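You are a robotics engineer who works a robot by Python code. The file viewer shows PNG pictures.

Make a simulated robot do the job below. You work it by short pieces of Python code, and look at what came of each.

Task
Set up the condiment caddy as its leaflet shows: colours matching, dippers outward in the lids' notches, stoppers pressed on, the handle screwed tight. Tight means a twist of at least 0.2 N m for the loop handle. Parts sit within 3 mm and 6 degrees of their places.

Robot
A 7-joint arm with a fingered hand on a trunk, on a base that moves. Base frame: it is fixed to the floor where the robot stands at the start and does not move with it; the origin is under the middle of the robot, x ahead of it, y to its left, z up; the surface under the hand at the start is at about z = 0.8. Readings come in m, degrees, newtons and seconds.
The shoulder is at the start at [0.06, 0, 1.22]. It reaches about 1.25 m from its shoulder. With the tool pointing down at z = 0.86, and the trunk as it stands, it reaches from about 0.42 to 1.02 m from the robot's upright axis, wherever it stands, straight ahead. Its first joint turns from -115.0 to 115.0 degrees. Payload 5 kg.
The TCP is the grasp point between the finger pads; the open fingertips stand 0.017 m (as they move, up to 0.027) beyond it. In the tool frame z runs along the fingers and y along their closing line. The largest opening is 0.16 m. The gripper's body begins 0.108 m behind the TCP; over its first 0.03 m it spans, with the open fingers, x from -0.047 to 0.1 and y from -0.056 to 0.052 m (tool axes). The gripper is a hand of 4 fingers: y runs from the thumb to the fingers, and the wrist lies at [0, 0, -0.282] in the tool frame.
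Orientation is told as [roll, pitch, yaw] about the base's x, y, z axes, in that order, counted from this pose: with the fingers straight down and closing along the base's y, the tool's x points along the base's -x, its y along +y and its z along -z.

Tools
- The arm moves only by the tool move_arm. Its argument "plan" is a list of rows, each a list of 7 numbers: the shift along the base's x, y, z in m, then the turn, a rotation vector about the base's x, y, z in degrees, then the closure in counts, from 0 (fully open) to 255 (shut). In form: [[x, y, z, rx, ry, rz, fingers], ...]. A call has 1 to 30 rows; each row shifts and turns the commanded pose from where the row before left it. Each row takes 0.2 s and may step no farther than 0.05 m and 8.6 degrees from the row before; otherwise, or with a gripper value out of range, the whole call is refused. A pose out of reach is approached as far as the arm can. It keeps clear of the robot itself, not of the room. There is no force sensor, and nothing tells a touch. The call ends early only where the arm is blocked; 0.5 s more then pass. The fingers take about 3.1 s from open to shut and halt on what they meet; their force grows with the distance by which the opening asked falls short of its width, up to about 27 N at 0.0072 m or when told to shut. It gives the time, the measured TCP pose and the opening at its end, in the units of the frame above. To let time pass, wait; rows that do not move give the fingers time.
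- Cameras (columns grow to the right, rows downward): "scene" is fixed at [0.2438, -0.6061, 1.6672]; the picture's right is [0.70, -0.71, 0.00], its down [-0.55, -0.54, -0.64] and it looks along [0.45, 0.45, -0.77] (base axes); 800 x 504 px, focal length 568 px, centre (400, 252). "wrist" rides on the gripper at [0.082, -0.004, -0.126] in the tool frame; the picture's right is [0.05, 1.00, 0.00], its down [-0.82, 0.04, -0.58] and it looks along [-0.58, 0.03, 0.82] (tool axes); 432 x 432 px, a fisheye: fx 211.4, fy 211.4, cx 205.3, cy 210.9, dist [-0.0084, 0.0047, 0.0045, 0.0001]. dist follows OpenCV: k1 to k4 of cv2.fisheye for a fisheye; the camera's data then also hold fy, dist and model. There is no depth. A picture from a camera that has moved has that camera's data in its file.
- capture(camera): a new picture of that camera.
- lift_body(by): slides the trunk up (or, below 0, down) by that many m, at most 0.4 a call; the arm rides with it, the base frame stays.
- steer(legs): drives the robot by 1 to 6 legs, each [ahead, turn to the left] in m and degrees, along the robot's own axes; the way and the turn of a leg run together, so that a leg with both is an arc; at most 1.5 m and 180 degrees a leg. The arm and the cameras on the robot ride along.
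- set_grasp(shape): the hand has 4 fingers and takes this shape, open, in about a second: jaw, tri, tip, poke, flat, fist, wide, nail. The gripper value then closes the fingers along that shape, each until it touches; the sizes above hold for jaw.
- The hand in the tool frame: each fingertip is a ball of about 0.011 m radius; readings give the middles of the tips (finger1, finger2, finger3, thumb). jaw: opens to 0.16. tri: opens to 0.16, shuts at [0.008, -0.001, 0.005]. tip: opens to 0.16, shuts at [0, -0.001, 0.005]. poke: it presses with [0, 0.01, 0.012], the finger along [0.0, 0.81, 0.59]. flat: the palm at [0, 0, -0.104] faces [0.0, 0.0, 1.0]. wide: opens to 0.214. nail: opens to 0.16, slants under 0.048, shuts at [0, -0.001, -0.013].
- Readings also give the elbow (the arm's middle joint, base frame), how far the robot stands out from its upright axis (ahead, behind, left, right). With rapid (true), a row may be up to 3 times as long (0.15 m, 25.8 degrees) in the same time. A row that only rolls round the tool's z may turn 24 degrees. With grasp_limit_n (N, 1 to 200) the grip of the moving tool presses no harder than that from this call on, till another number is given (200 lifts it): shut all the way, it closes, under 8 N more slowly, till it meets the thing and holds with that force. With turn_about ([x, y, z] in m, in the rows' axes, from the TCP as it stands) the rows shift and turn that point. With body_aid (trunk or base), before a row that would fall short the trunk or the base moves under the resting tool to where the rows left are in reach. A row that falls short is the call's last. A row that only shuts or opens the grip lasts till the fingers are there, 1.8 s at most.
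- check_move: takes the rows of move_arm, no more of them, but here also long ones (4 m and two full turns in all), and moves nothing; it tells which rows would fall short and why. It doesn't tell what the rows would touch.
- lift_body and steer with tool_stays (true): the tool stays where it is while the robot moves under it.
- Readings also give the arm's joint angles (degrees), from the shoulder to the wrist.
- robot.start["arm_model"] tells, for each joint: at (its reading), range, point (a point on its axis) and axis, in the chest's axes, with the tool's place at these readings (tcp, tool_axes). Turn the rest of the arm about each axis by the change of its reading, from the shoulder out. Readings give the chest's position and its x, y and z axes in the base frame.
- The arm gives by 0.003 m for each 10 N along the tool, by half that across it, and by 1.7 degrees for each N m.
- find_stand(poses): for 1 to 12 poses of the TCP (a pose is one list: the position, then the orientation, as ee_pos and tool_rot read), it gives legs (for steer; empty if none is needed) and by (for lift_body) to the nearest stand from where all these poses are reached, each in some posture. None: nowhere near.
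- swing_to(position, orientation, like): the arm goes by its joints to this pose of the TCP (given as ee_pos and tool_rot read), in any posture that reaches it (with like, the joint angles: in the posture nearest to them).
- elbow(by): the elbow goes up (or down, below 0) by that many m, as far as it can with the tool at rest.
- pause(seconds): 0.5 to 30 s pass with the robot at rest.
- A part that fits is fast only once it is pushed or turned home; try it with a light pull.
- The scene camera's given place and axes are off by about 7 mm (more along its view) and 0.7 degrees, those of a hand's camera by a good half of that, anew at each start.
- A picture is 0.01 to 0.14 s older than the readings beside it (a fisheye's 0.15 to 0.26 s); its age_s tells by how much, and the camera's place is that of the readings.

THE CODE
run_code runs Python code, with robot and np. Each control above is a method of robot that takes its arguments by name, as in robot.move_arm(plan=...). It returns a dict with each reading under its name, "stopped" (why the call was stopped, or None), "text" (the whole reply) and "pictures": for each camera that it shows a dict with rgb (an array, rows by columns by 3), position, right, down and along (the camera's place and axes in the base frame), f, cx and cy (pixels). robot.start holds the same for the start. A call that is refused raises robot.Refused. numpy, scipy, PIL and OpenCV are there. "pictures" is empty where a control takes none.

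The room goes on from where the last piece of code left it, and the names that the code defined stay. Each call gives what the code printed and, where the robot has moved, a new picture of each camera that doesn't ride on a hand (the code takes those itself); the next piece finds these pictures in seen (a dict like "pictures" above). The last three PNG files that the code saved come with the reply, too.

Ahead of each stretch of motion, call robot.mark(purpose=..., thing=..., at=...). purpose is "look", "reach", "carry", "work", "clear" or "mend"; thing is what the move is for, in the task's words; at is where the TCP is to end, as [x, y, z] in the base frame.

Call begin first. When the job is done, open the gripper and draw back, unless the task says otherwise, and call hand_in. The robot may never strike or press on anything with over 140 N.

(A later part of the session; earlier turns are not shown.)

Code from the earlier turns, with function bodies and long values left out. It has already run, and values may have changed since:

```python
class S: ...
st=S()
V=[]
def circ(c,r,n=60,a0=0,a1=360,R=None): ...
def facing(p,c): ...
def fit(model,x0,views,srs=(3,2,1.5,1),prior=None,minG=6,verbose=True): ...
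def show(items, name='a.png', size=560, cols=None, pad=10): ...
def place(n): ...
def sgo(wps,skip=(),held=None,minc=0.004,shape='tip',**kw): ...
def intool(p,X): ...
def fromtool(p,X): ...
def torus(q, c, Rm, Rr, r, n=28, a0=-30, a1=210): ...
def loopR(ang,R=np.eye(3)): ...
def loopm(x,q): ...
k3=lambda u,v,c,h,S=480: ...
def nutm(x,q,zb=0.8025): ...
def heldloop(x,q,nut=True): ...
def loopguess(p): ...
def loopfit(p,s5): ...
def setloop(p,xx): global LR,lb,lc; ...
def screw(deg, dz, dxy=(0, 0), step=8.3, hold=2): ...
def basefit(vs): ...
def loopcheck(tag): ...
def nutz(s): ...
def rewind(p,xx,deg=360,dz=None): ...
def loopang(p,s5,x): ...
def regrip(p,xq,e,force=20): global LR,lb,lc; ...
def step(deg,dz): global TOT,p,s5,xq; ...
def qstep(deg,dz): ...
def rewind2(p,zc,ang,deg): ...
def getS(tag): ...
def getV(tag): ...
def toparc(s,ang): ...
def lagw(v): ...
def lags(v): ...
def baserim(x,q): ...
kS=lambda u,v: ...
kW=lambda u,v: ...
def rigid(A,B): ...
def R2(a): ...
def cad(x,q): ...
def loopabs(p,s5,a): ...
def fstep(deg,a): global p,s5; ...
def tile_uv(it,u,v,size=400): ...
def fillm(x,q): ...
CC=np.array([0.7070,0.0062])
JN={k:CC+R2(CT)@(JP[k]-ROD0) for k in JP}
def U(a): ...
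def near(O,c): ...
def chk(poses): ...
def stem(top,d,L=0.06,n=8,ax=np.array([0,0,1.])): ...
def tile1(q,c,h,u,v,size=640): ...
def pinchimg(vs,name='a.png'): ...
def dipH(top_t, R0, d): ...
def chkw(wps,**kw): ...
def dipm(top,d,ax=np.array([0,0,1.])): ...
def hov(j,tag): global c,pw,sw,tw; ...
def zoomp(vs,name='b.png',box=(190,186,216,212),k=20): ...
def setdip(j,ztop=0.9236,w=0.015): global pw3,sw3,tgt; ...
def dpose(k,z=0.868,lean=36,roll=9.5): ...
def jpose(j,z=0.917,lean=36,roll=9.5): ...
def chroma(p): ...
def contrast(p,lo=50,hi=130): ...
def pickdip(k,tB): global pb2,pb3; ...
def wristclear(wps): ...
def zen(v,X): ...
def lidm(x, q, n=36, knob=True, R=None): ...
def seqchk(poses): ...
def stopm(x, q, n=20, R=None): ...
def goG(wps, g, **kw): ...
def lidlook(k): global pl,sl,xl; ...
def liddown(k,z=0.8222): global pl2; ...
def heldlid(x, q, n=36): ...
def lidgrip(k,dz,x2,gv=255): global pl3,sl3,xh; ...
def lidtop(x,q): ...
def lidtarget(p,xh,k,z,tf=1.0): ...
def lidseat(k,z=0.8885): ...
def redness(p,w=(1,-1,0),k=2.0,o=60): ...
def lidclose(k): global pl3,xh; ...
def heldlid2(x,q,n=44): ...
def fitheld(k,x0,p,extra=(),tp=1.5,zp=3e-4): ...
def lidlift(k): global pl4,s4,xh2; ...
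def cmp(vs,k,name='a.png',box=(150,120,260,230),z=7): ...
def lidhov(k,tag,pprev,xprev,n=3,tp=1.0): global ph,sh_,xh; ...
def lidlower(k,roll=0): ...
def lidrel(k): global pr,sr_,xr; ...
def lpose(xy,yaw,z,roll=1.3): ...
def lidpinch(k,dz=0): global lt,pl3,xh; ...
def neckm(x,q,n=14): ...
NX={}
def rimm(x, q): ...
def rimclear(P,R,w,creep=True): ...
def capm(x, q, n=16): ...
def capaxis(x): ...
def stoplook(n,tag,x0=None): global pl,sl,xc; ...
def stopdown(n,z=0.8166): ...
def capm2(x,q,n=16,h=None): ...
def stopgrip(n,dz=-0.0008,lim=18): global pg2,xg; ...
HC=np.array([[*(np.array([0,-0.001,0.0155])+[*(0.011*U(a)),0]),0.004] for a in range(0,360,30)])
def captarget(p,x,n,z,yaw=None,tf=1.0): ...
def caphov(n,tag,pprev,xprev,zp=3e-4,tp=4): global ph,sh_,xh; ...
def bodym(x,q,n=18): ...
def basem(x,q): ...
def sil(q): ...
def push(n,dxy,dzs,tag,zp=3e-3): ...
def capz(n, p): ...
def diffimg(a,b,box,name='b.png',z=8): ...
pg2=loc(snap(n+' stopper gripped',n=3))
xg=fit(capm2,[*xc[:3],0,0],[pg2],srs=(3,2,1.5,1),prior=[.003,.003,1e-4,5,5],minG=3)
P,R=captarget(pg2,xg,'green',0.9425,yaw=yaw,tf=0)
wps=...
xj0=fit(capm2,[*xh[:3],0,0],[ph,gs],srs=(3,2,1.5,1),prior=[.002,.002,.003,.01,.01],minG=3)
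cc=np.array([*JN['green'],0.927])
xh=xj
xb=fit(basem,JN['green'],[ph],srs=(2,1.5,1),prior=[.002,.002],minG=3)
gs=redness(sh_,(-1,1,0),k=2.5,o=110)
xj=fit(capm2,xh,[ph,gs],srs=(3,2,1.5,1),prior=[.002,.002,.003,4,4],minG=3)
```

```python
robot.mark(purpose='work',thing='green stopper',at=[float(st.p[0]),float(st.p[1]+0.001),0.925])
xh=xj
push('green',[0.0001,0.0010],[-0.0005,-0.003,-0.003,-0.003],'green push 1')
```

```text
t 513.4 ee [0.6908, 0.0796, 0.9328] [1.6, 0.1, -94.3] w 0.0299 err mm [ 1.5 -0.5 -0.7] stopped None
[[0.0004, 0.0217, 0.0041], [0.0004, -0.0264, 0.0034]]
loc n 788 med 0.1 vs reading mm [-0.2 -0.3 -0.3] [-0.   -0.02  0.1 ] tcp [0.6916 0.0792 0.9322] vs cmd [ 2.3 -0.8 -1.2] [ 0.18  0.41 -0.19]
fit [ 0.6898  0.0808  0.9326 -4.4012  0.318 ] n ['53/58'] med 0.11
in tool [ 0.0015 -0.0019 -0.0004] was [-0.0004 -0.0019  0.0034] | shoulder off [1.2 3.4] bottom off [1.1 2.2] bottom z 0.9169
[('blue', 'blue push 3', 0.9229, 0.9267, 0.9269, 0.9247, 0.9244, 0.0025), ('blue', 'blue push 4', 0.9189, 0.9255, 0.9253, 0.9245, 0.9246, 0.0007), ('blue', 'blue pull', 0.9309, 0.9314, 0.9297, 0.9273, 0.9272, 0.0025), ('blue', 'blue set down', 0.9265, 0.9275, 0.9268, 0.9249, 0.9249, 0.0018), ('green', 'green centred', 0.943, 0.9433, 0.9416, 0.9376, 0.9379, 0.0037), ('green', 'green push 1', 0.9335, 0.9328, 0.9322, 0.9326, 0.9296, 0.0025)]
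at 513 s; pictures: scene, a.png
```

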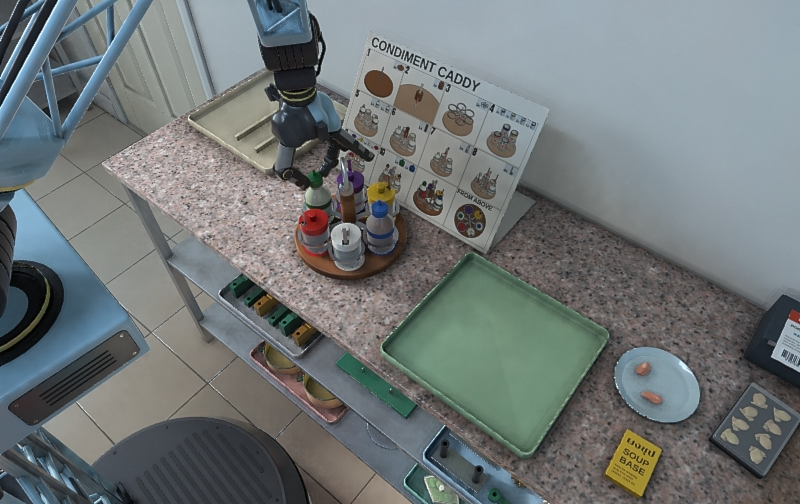

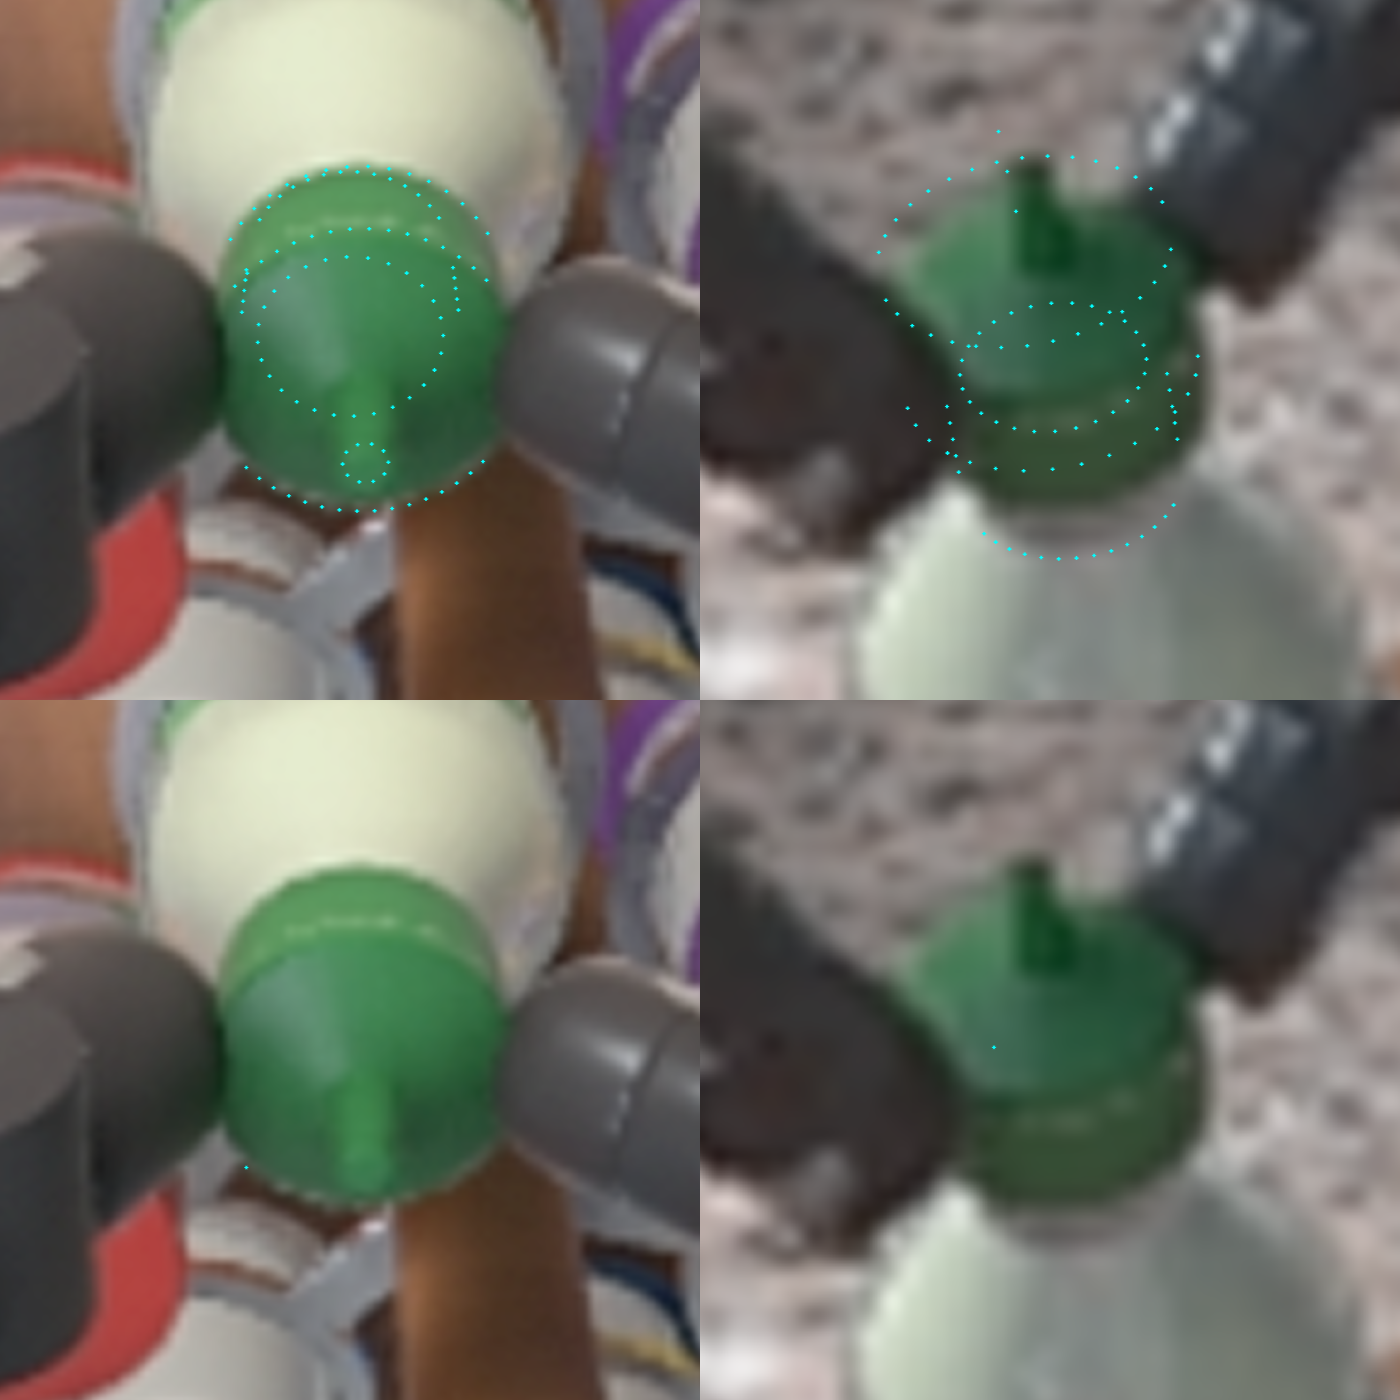

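```python
def capjoint(x0,zp=1e-3,tp=3):
    global xj,gs
    gs=redness(sh_,(-1,1,0),k=2.5,o=110)
    xj=fit(capm2,x0,[ph,gs],srs=(2,1.5,1),prior=[.002,.002,zp,tp,tp],minG=3); print('in tool',intool(ph,xj[:3]),'off',((xj[:2]-JN['green'])*1e3).round(1))
    cc=np.array([*JN['green'],0.92])
    show([(ph,capm2(xj,ph),cc,46),(sh_,np.vstack([capm(xj,sh_),capaxis(xj),neckm(NX['green'],sh_)]),cc,18),(ph,capm2(xj,ph)[:1],cc,70),(sh_,capm(xj,sh_)[:1],cc-[0,0,0.03],40)],'a.png',700)
capjoint([*fromtool(ph,np.array([-0.0007,-0.0019,0.0036])),0,0],zp=5e-4)
```

```text
fit [ 0.6898  0.0792  0.9293 -3.3123  0.4239] n ['52/58', '36/48'] med 0.23
in tool [-0.0001 -0.0019  0.0029] off [1.2 1.8]
at 513 s; pictures: a.png
```

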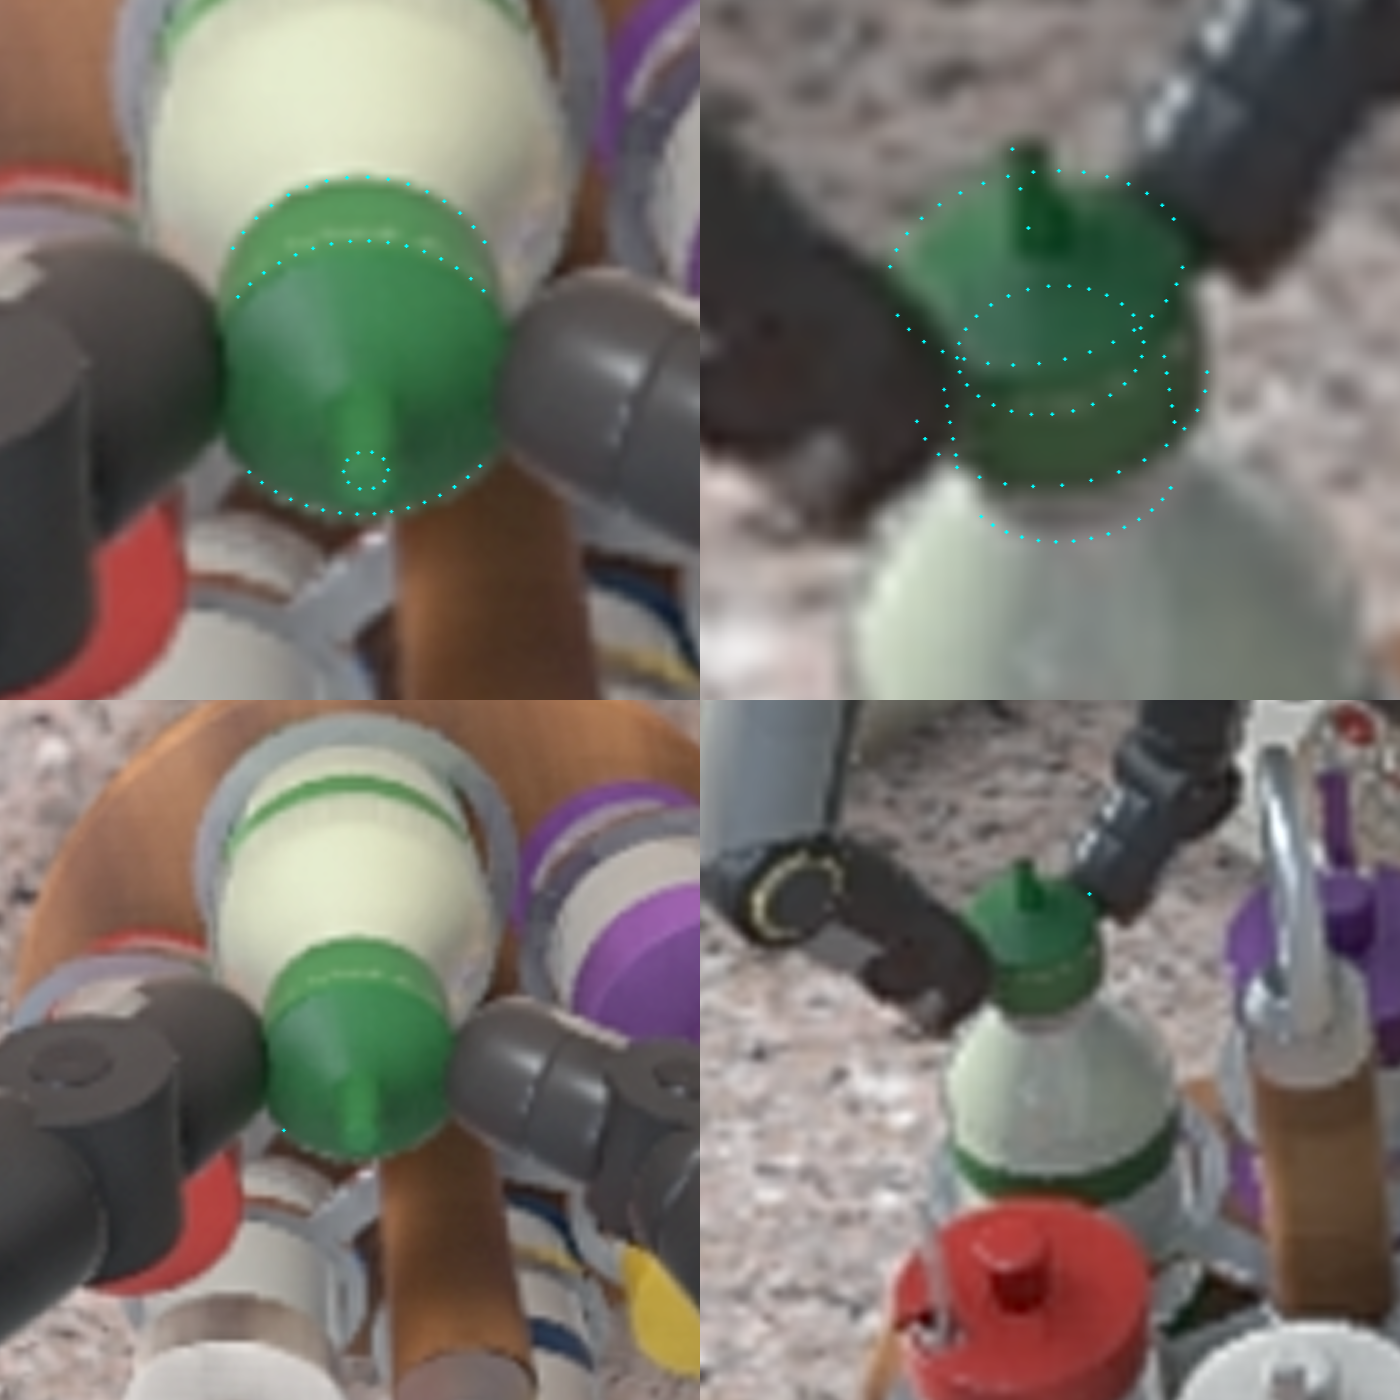

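```python
xh=xj.copy()
push('green',[-0.0009,-0.0007],[-0.001,-0.003,-0.003],'green push 2',zp=1e-3)
capjoint([*xh[:2],0.9248,0,0],zp=1e-3)
```

```text
t 514.5 ee [0.6891, 0.0786, 0.9284] [1.6, 0.1, -94.2] w 0.03 err mm [ 0.7 -0.8  1.9] stopped None
[[0.0004, 0.0217, 0.0041], [0.0004, -0.0264, 0.0034]]
loc n 778 med 0.1 vs reading mm [ 0.2 -0.  -0.4] [ 0.01 -0.12  0.03] tcp [0.6904 0.0786 0.927 ] vs cmd [ 2.  -0.7  0.6] [ 0.15  0.3  -0.12]
fit [ 0.6887  0.0803  0.9282 -3.1923  0.4212] n ['54/58'] med 0.14
in tool [ 0.0016 -0.0018 -0.0012] was [-0.0001 -0.0019  0.0029] | shoulder off [0.1 2.9] bottom off [-0.   2.1] bottom z 0.9124
[('blue', 'blue push 4', 0.9189, 0.9255, 0.9253, 0.9245, 0.9246, 0.0007), ('blue', 'blue pull', 0.9309, 0.9314, 0.9297, 0.9273, 0.9272, 0.0025), ('blue', 'blue set down', 0.9265, 0.9275, 0.9268, 0.9249, 0.9249, 0.0018), ('green', 'green centred', 0.943, 0.9433, 0.9416, 0.9376, 0.9379, 0.0037), ('green', 'green push 1', 0.9335, 0.9328, 0.9322, 0.9326, 0.9296, 0.0025), ('green', 'green push 2', 0.9265, 0.9284, 0.927, 0.9282, 0.9272, -0.0002)]
fit [ 0.6887  0.078   0.9232 -1.6145  0.2688] n ['52/58', '42/48'] med 0.31
in tool [-0.0008 -0.0018  0.0038] off [0.1 0.6]
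at 515 s; pictures: scene, a.png
```

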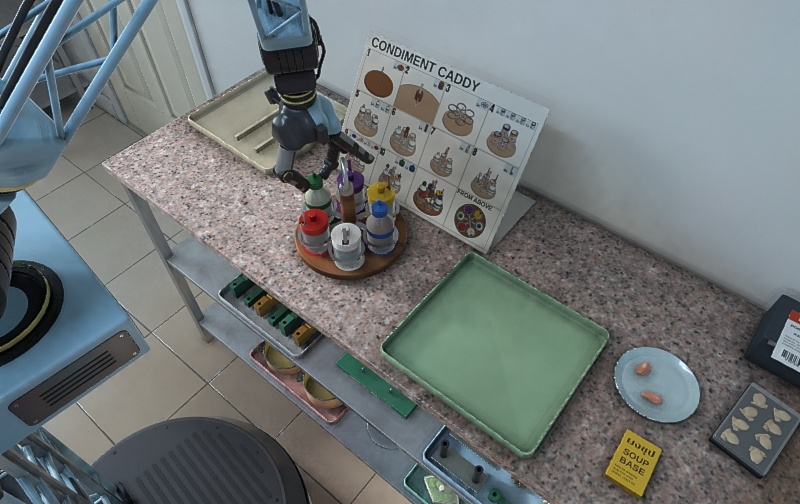

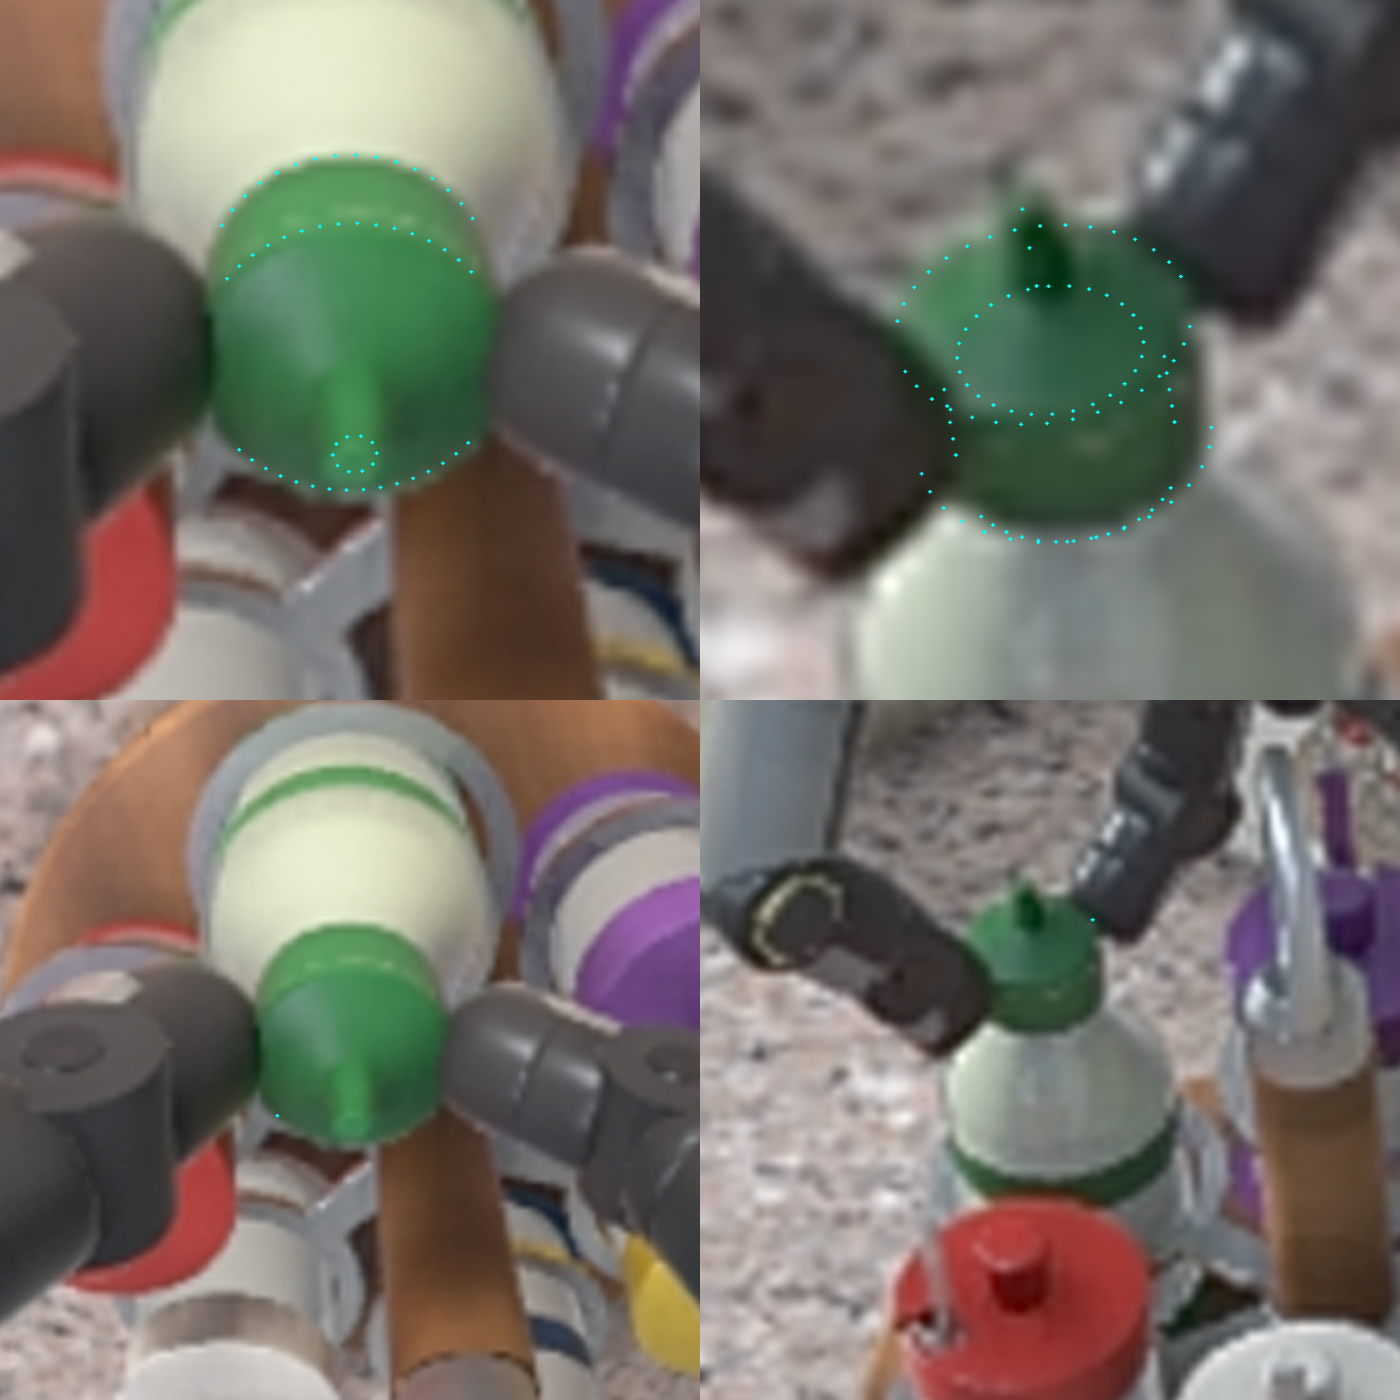

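```python
xh=xj.copy(); xh[2]=0.9244; s_seat=sh_
push('green',[0,0],[-0.0025,-0.0025,-0.002],'green press',zp=3e-4)
capjoint([*xh[:2],0.9244,0,0],zp=1e-3)
diffimg(s_seat,sh_,(290,160,345,225),z=8)
```

```text
t 515.7 ee [0.6908, 0.0801, 0.9256] [1.8, 0.1, -94.3] w 0.0308 err mm [2.4 0.7 6.1] stopped None
[[0.0004, 0.0217, 0.0041], [-0.0002, -0.0246, 0.0032]]
loc n 787 med 0.1 vs reading mm [ 0.3 -1.  -0.8] [-0.04 -0.02  0.1 ] tcp [0.6902 0.0787 0.925 ] vs cmd [ 1.8 -0.7  5.5] [ 0.15  0.2  -0.15]
fit [ 0.6887  0.08    0.9274 -3.7838  0.2835] n ['49/58'] med 0.14
in tool [ 0.0012 -0.0015 -0.0025] was [-0.0008 -0.0018  0.0026] | shoulder off [0.1 2.6] bottom off [0.  1.6] bottom z 0.9116
[('blue', 'blue pull', 0.9309, 0.9314, 0.9297, 0.9273, 0.9272, 0.0025), ('blue', 'blue set down', 0.9265, 0.9275, 0.9268, 0.9249, 0.9249, 0.0018), ('green', 'green centred', 0.943, 0.9433, 0.9416, 0.9376, 0.9379, 0.0037), ('green', 'green push 1', 0.9335, 0.9328, 0.9322, 0.9326, 0.9296, 0.0025), ('green', 'green push 2', 0.9265, 0.9284, 0.927, 0.9282, 0.9272, -0.0002), ('green', 'green press', 0.9195, 0.9256, 0.925, 0.9274, 0.9243, 0.0006)]
fit [ 0.6887  0.0777  0.9227 -1.2623 -0.1022] n ['48/58', '42/48'] med 0.28
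in tool [-0.0011 -0.0015  0.0023] off [0.1 0.3]
at 516 s; pictures: scene, a.png, b.png
```

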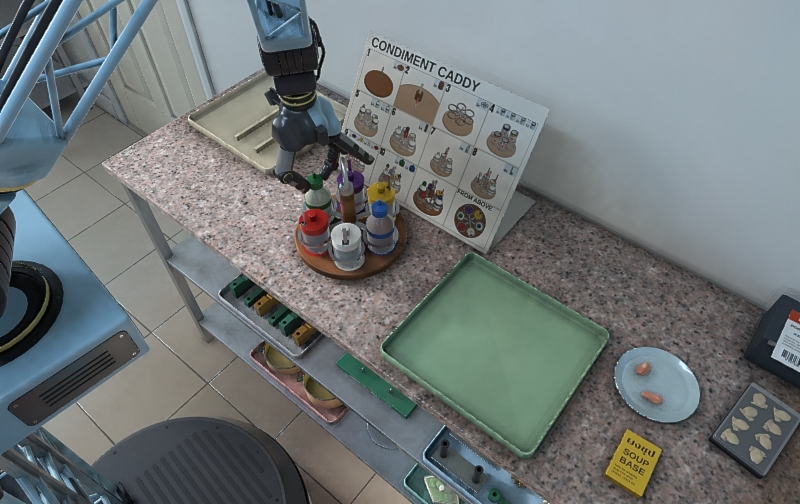

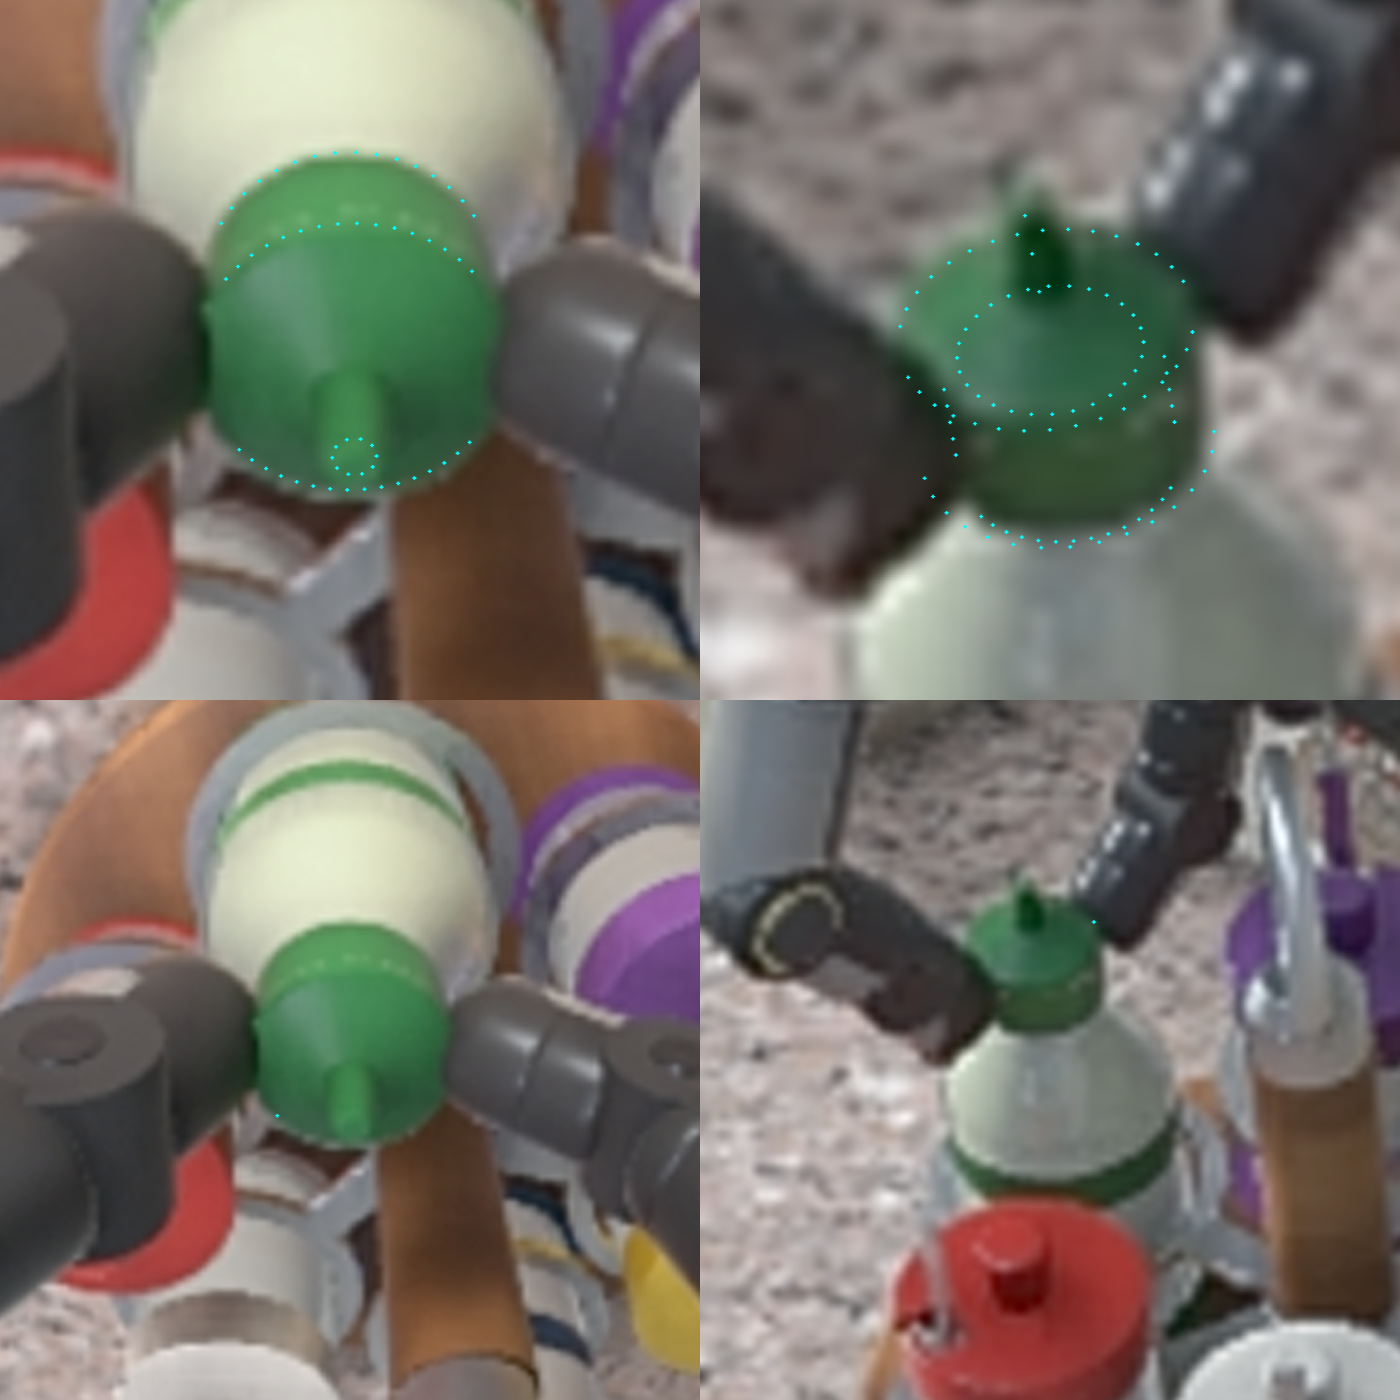

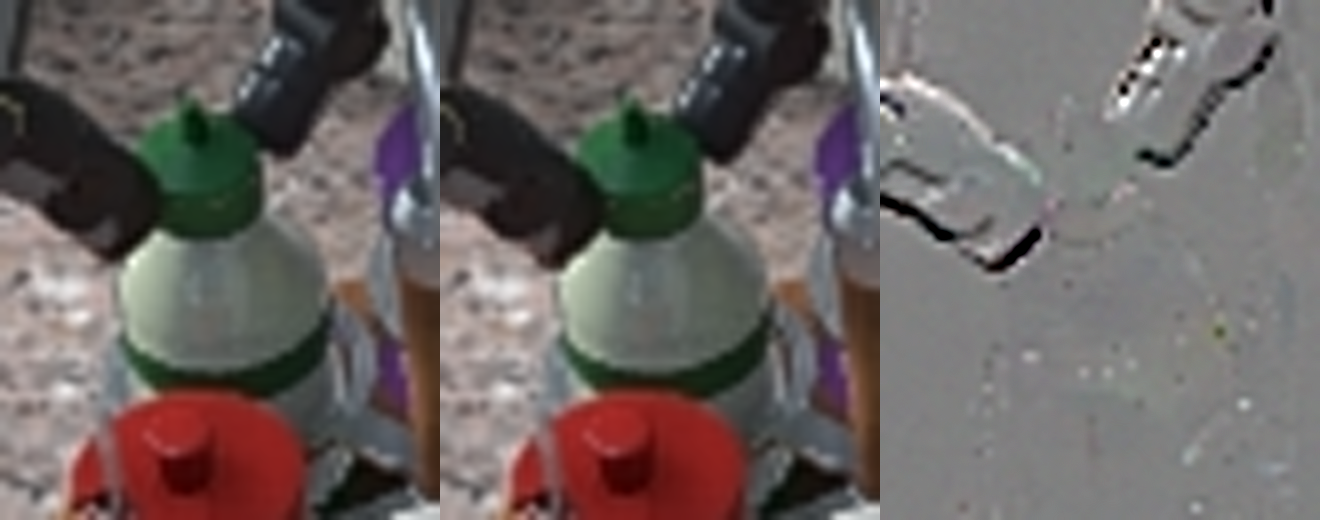

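```python
xh=xj.copy(); xh[2]=0.9244; s_press=sh_
push('green',[0,0],[-0.001,0,0,0.004,0.004,0.004],'green pull',zp=3e-4)
capjoint([*xh[:2],0.927,0,0],zp=1e-3)
diffimg(s_press,sh_,(290,160,345,225),z=8)
```

```text
t 517.3 ee [0.6897, 0.0792, 0.9288] [1.8, 0.1, -94.2] w 0.0298 err mm [ 1.3 -0.2 -1.7] stopped None
[[0.0004, 0.0217, 0.0041], [-0.0006, -0.0257, 0.0029]]
loc n 784 med 0.1 vs reading mm [-0.5 -0.2 -0.3] [-0.06 -0.02  0.03] tcp [0.6903 0.0785 0.9285] vs cmd [ 1.9 -0.8 -2. ] [ 0.15  0.25 -0.17]
fit [ 0.689   0.0794  0.929  -0.4355  3.4353] n ['51/58'] med 0.16
in tool [ 0.0007 -0.0013 -0.0005] was [-0.0011 -0.0015  0.0005] | shoulder off [0.4 2. ] bottom off [-0.5  1.8] bottom z 0.9132
[('blue', 'blue set down', 0.9265, 0.9275, 0.9268, 0.9249, 0.9249, 0.0018), ('green', 'green centred', 0.943, 0.9433, 0.9416, 0.9376, 0.9379, 0.0037), ('green', 'green push 1', 0.9335, 0.9328, 0.9322, 0.9326, 0.9296, 0.0025), ('green', 'green push 2', 0.9265, 0.9284, 0.927, 0.9282, 0.9272, -0.0002), ('green', 'green press', 0.9195, 0.9256, 0.925, 0.9274, 0.9243, 0.0006), ('green', 'green pull', 0.9305, 0.9288, 0.9285, 0.929, 0.926, 0.0025)]
fit [0.6886 0.0775 0.9247 0.1366 1.1618] n ['51/58', '41/48'] med 0.27
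in tool [-0.0011 -0.0017  0.0037] off [0.  0.1]
at 517 s; pictures: scene, a.png, b.png
```

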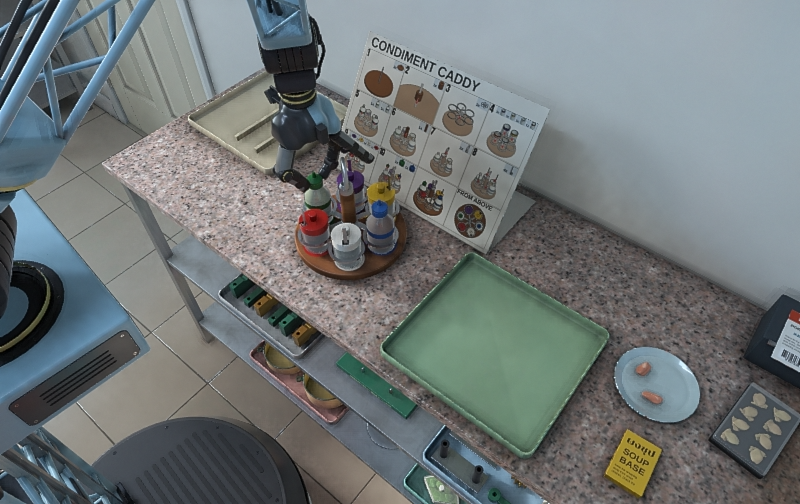

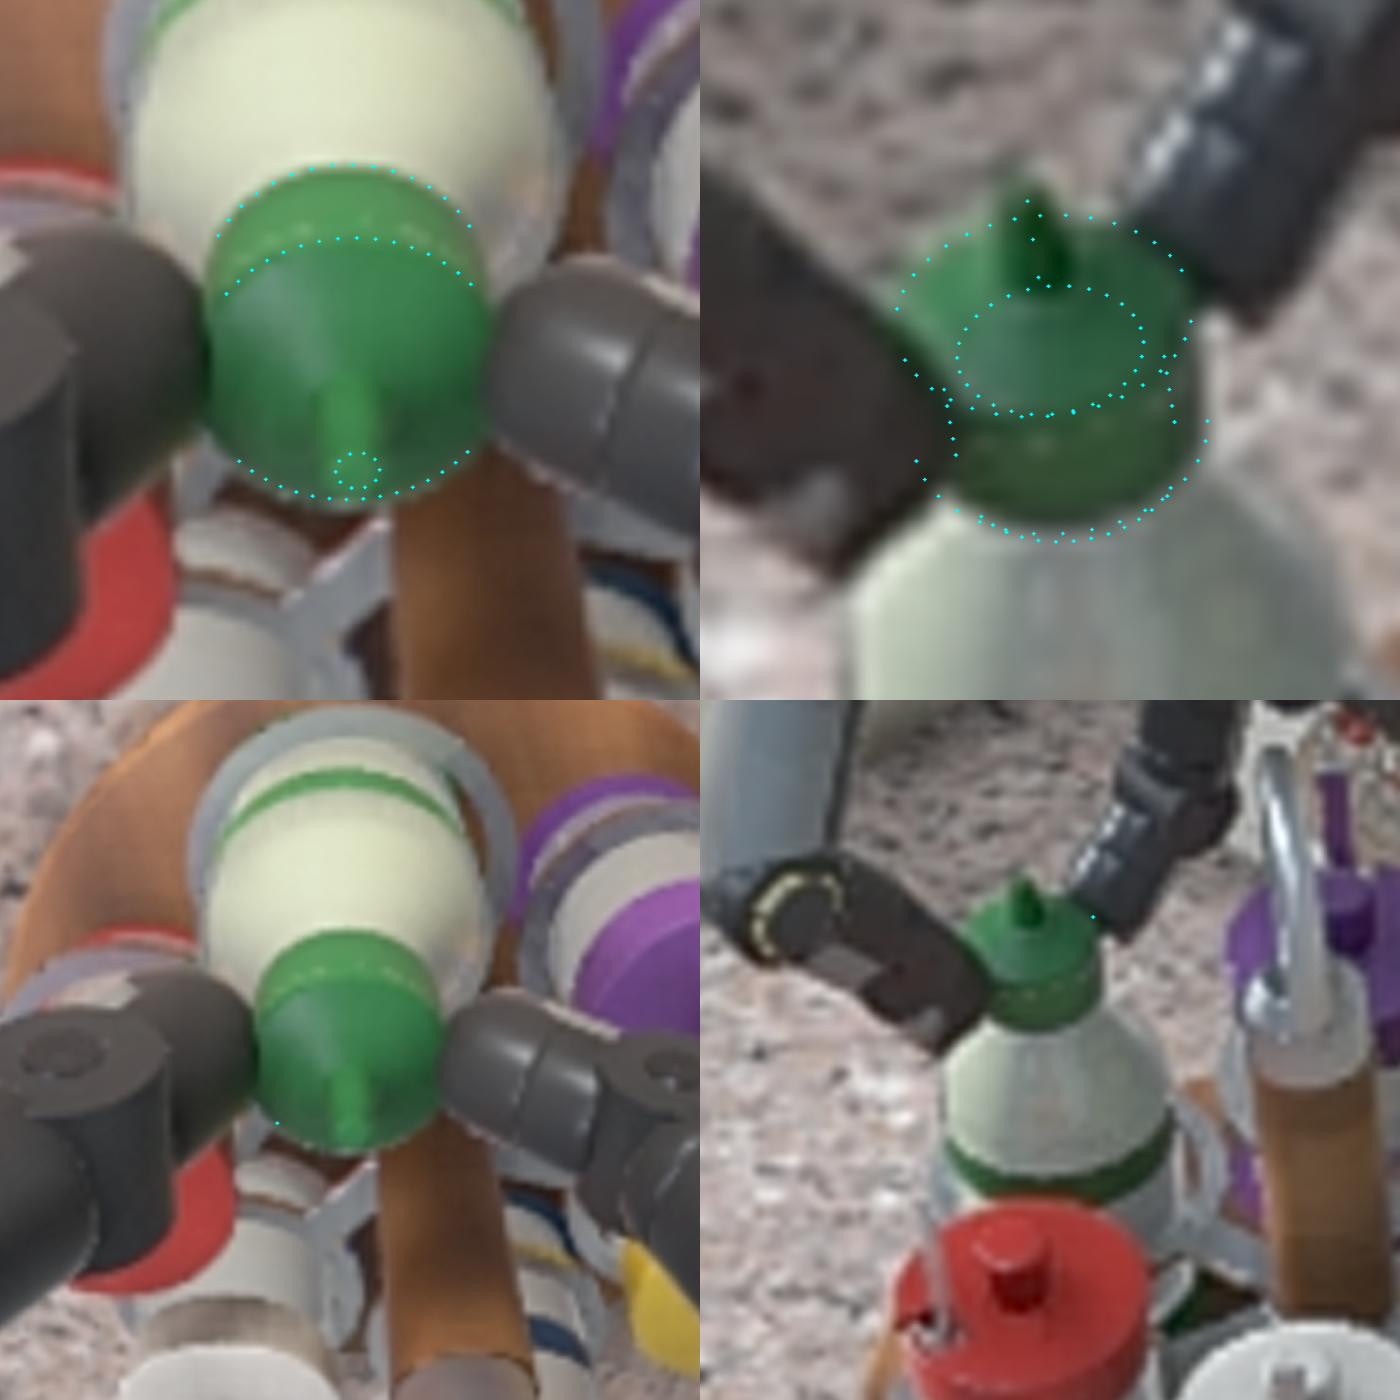

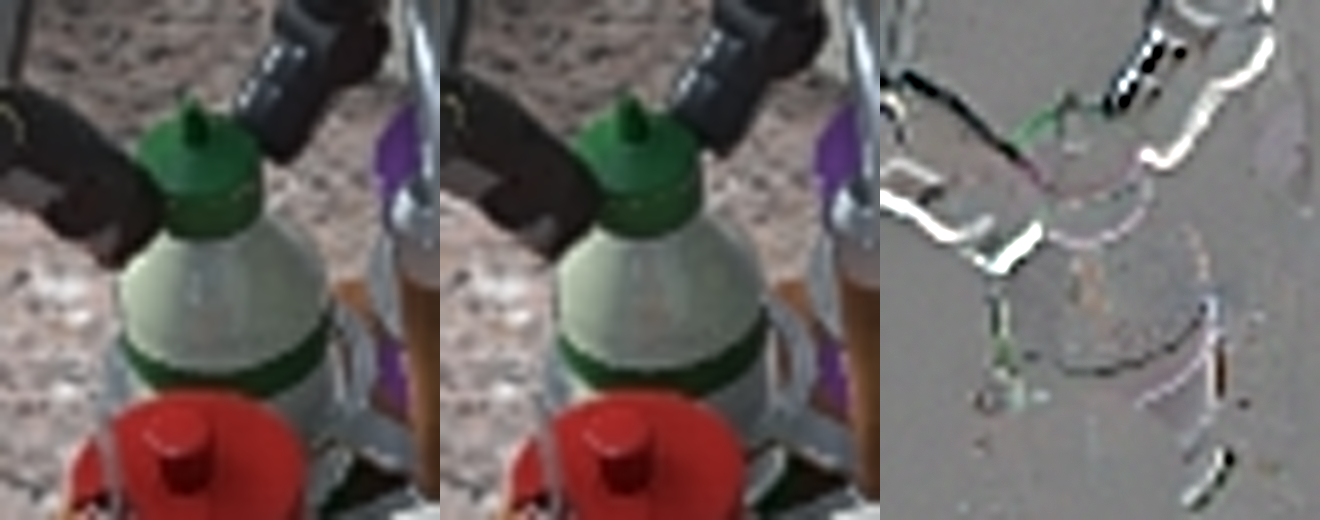

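```python
def ringone(x,q,n=20):
    f=facing(q,x[:2]); return np.vstack([circ([x[0],x[1],x[2]],0.0344,n,f-85,f+85),circ([x[0],x[1],x[2]],0.0284,8,f+40,f+75),circ([x[0],x[1],x[2]],0.0284,8,f-75,f-40)])
def bandm(x,q,n=18,zt=0.8752):
    f=facing(q,x[:2]); return np.vstack([circ([x[0],x[1],x[2]],0.0265,n,f-70,f+70),circ([x[0],x[1],x[2]-0.012],0.0265,n,f-70,f+70)])
print('place',place('greenbot'), 'nominal', np.array(CC)+0.073*np.array([np.cos(np.radians(105.15)),np.sin(np.radians(105.15))]))
items=[]
for i in (219,223,224):
    q=V[i]
    xb_=fit(bandm,[*JN['green'],0.8752],[q],srs=(3,2,1.5,1),prior=[.003,.003,1e-5 if i<224 else 3e-4],minG=3)
    xr_=fit(ringone,[0.688,0.0767,0.8445],[q],srs=(3,2,1.5,1),prior=[.003,.003,.003],minG=3)
    items+=[(q,np.vstack([bandm(xb_,q),ringone(xr_,q)]),np.array([*JN['green'],0.875]),50)]
    items+=[(q,bandm(xb_,q)[:1],np.array([*JN['green'],0.875]),50)]
show([items[k] for k in (0,2,4,1,3,5)],'a.png',520,cols=3)
```

```text
place [0.6942 0.0784] nominal [0.6879 0.0767]
fit [0.6886 0.077  0.8752] n ['31/36'] med 0.1
fit [0.69   0.0781 0.8466] n ['33/36'] med 0.19
fit [0.6887 0.0774 0.8752] n ['32/36'] med 0.13
fit [0.6882 0.0741 0.8344] n ['25/36'] med 0.29
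fit [0.688  0.0775 0.8752] n ['32/36'] med 0.13
fit [0.6902 0.0783 0.8475] n ['35/36'] med 0.24
at 517 s; pictures: a.png
```

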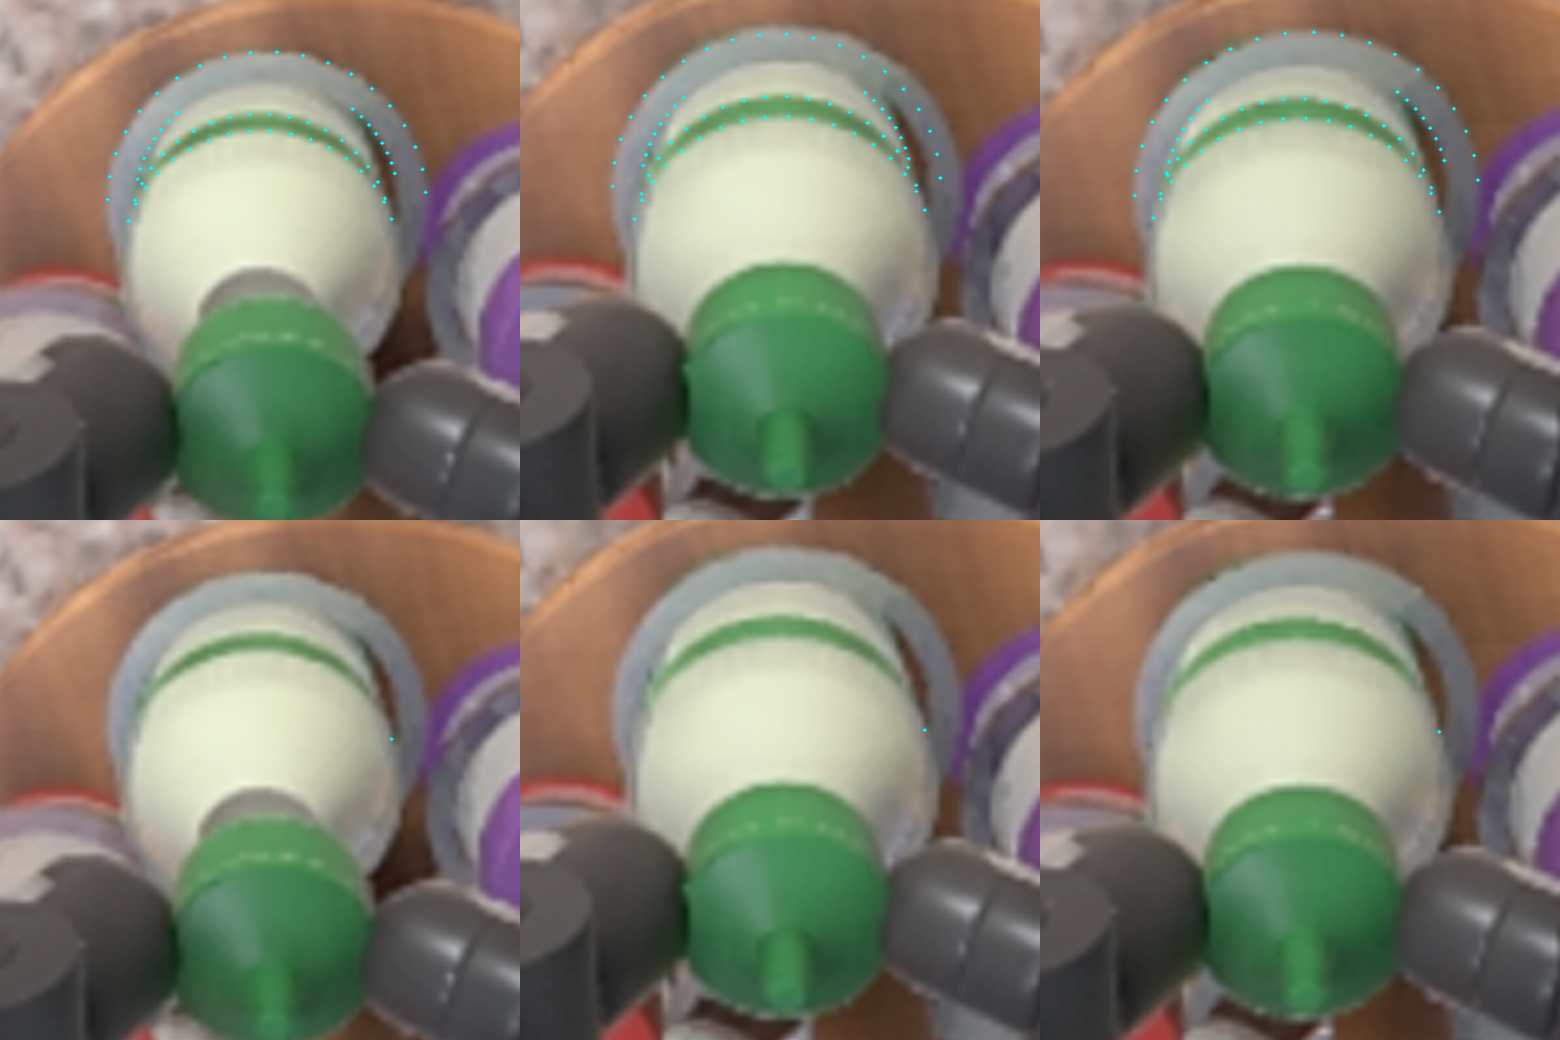

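```python
robot.mark(purpose='carry',thing='green bottle with its stopper',at=[float(st.p[0]+0.0012),float(st.p[1]),0.926])
xh=xj.copy(); s_pull=sh_
push('green',[0.0012,-0.0002],[0.0008],'green recentre',zp=3e-4)
capjoint([*xh[:2],0.926,0,0],zp=1e-3)
xb_=fit(bandm,[*JN['green'],0.8765],[ph],srs=(3,2,1.5,1),prior=[.003,.003,1e-5],minG=3)
diffimg(s_press,sh_,(290,160,345,225),z=8)
```

```text
t 518.0 ee [0.6902, 0.0784, 0.9286] [1.7, 0.1, -94.3] w 0.0294 err mm [ 0.6 -0.8 -2.7] stopped None
[[0.0004, 0.0217, 0.0041], [-0.0006, -0.0257, 0.0029]]
loc n 790 med 0.1 vs reading mm [-0.2 -0.6 -0.2] [-0.02 -0.03  0.07] tcp [0.6911 0.0779 0.9288] vs cmd [ 1.5 -1.2 -2.5] [ 0.14  0.31 -0.18]
fit [ 0.6892  0.0794  0.9299 -2.2341  0.3997] n ['54/58'] med 0.11
in tool [ 0.0013 -0.002  -0.0011] was [-0.0011 -0.0017  0.0037] | shoulder off [0.6 2. ] bottom off [0.5 1.4] bottom z 0.9141
[('green', 'green centred', 0.943, 0.9433, 0.9416, 0.9376, 0.9379, 0.0037), ('green', 'green push 1', 0.9335, 0.9328, 0.9322, 0.9326, 0.9296, 0.0025), ('green', 'green push 2', 0.9265, 0.9284, 0.927, 0.9282, 0.9272, -0.0002), ('green', 'green press', 0.9195, 0.9256, 0.925, 0.9274, 0.9243, 0.0006), ('green', 'green pull', 0.9305, 0.9288, 0.9285, 0.929, 0.926, 0.0025), ('green', 'green recentre', 0.9313, 0.9286, 0.9288, 0.9299, 0.9295, -0.0007)]
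fit [ 0.6893  0.0768  0.9246 -0.141   0.714 ] n ['54/58', '42/48'] med 0.24
in tool [-0.0013 -0.0019  0.0041] off [ 0.7 -0.6]
fit [0.6884 0.0773 0.8765] n ['33/36'] med 0.12
at 518 s; pictures: scene, a.png, b.png
```

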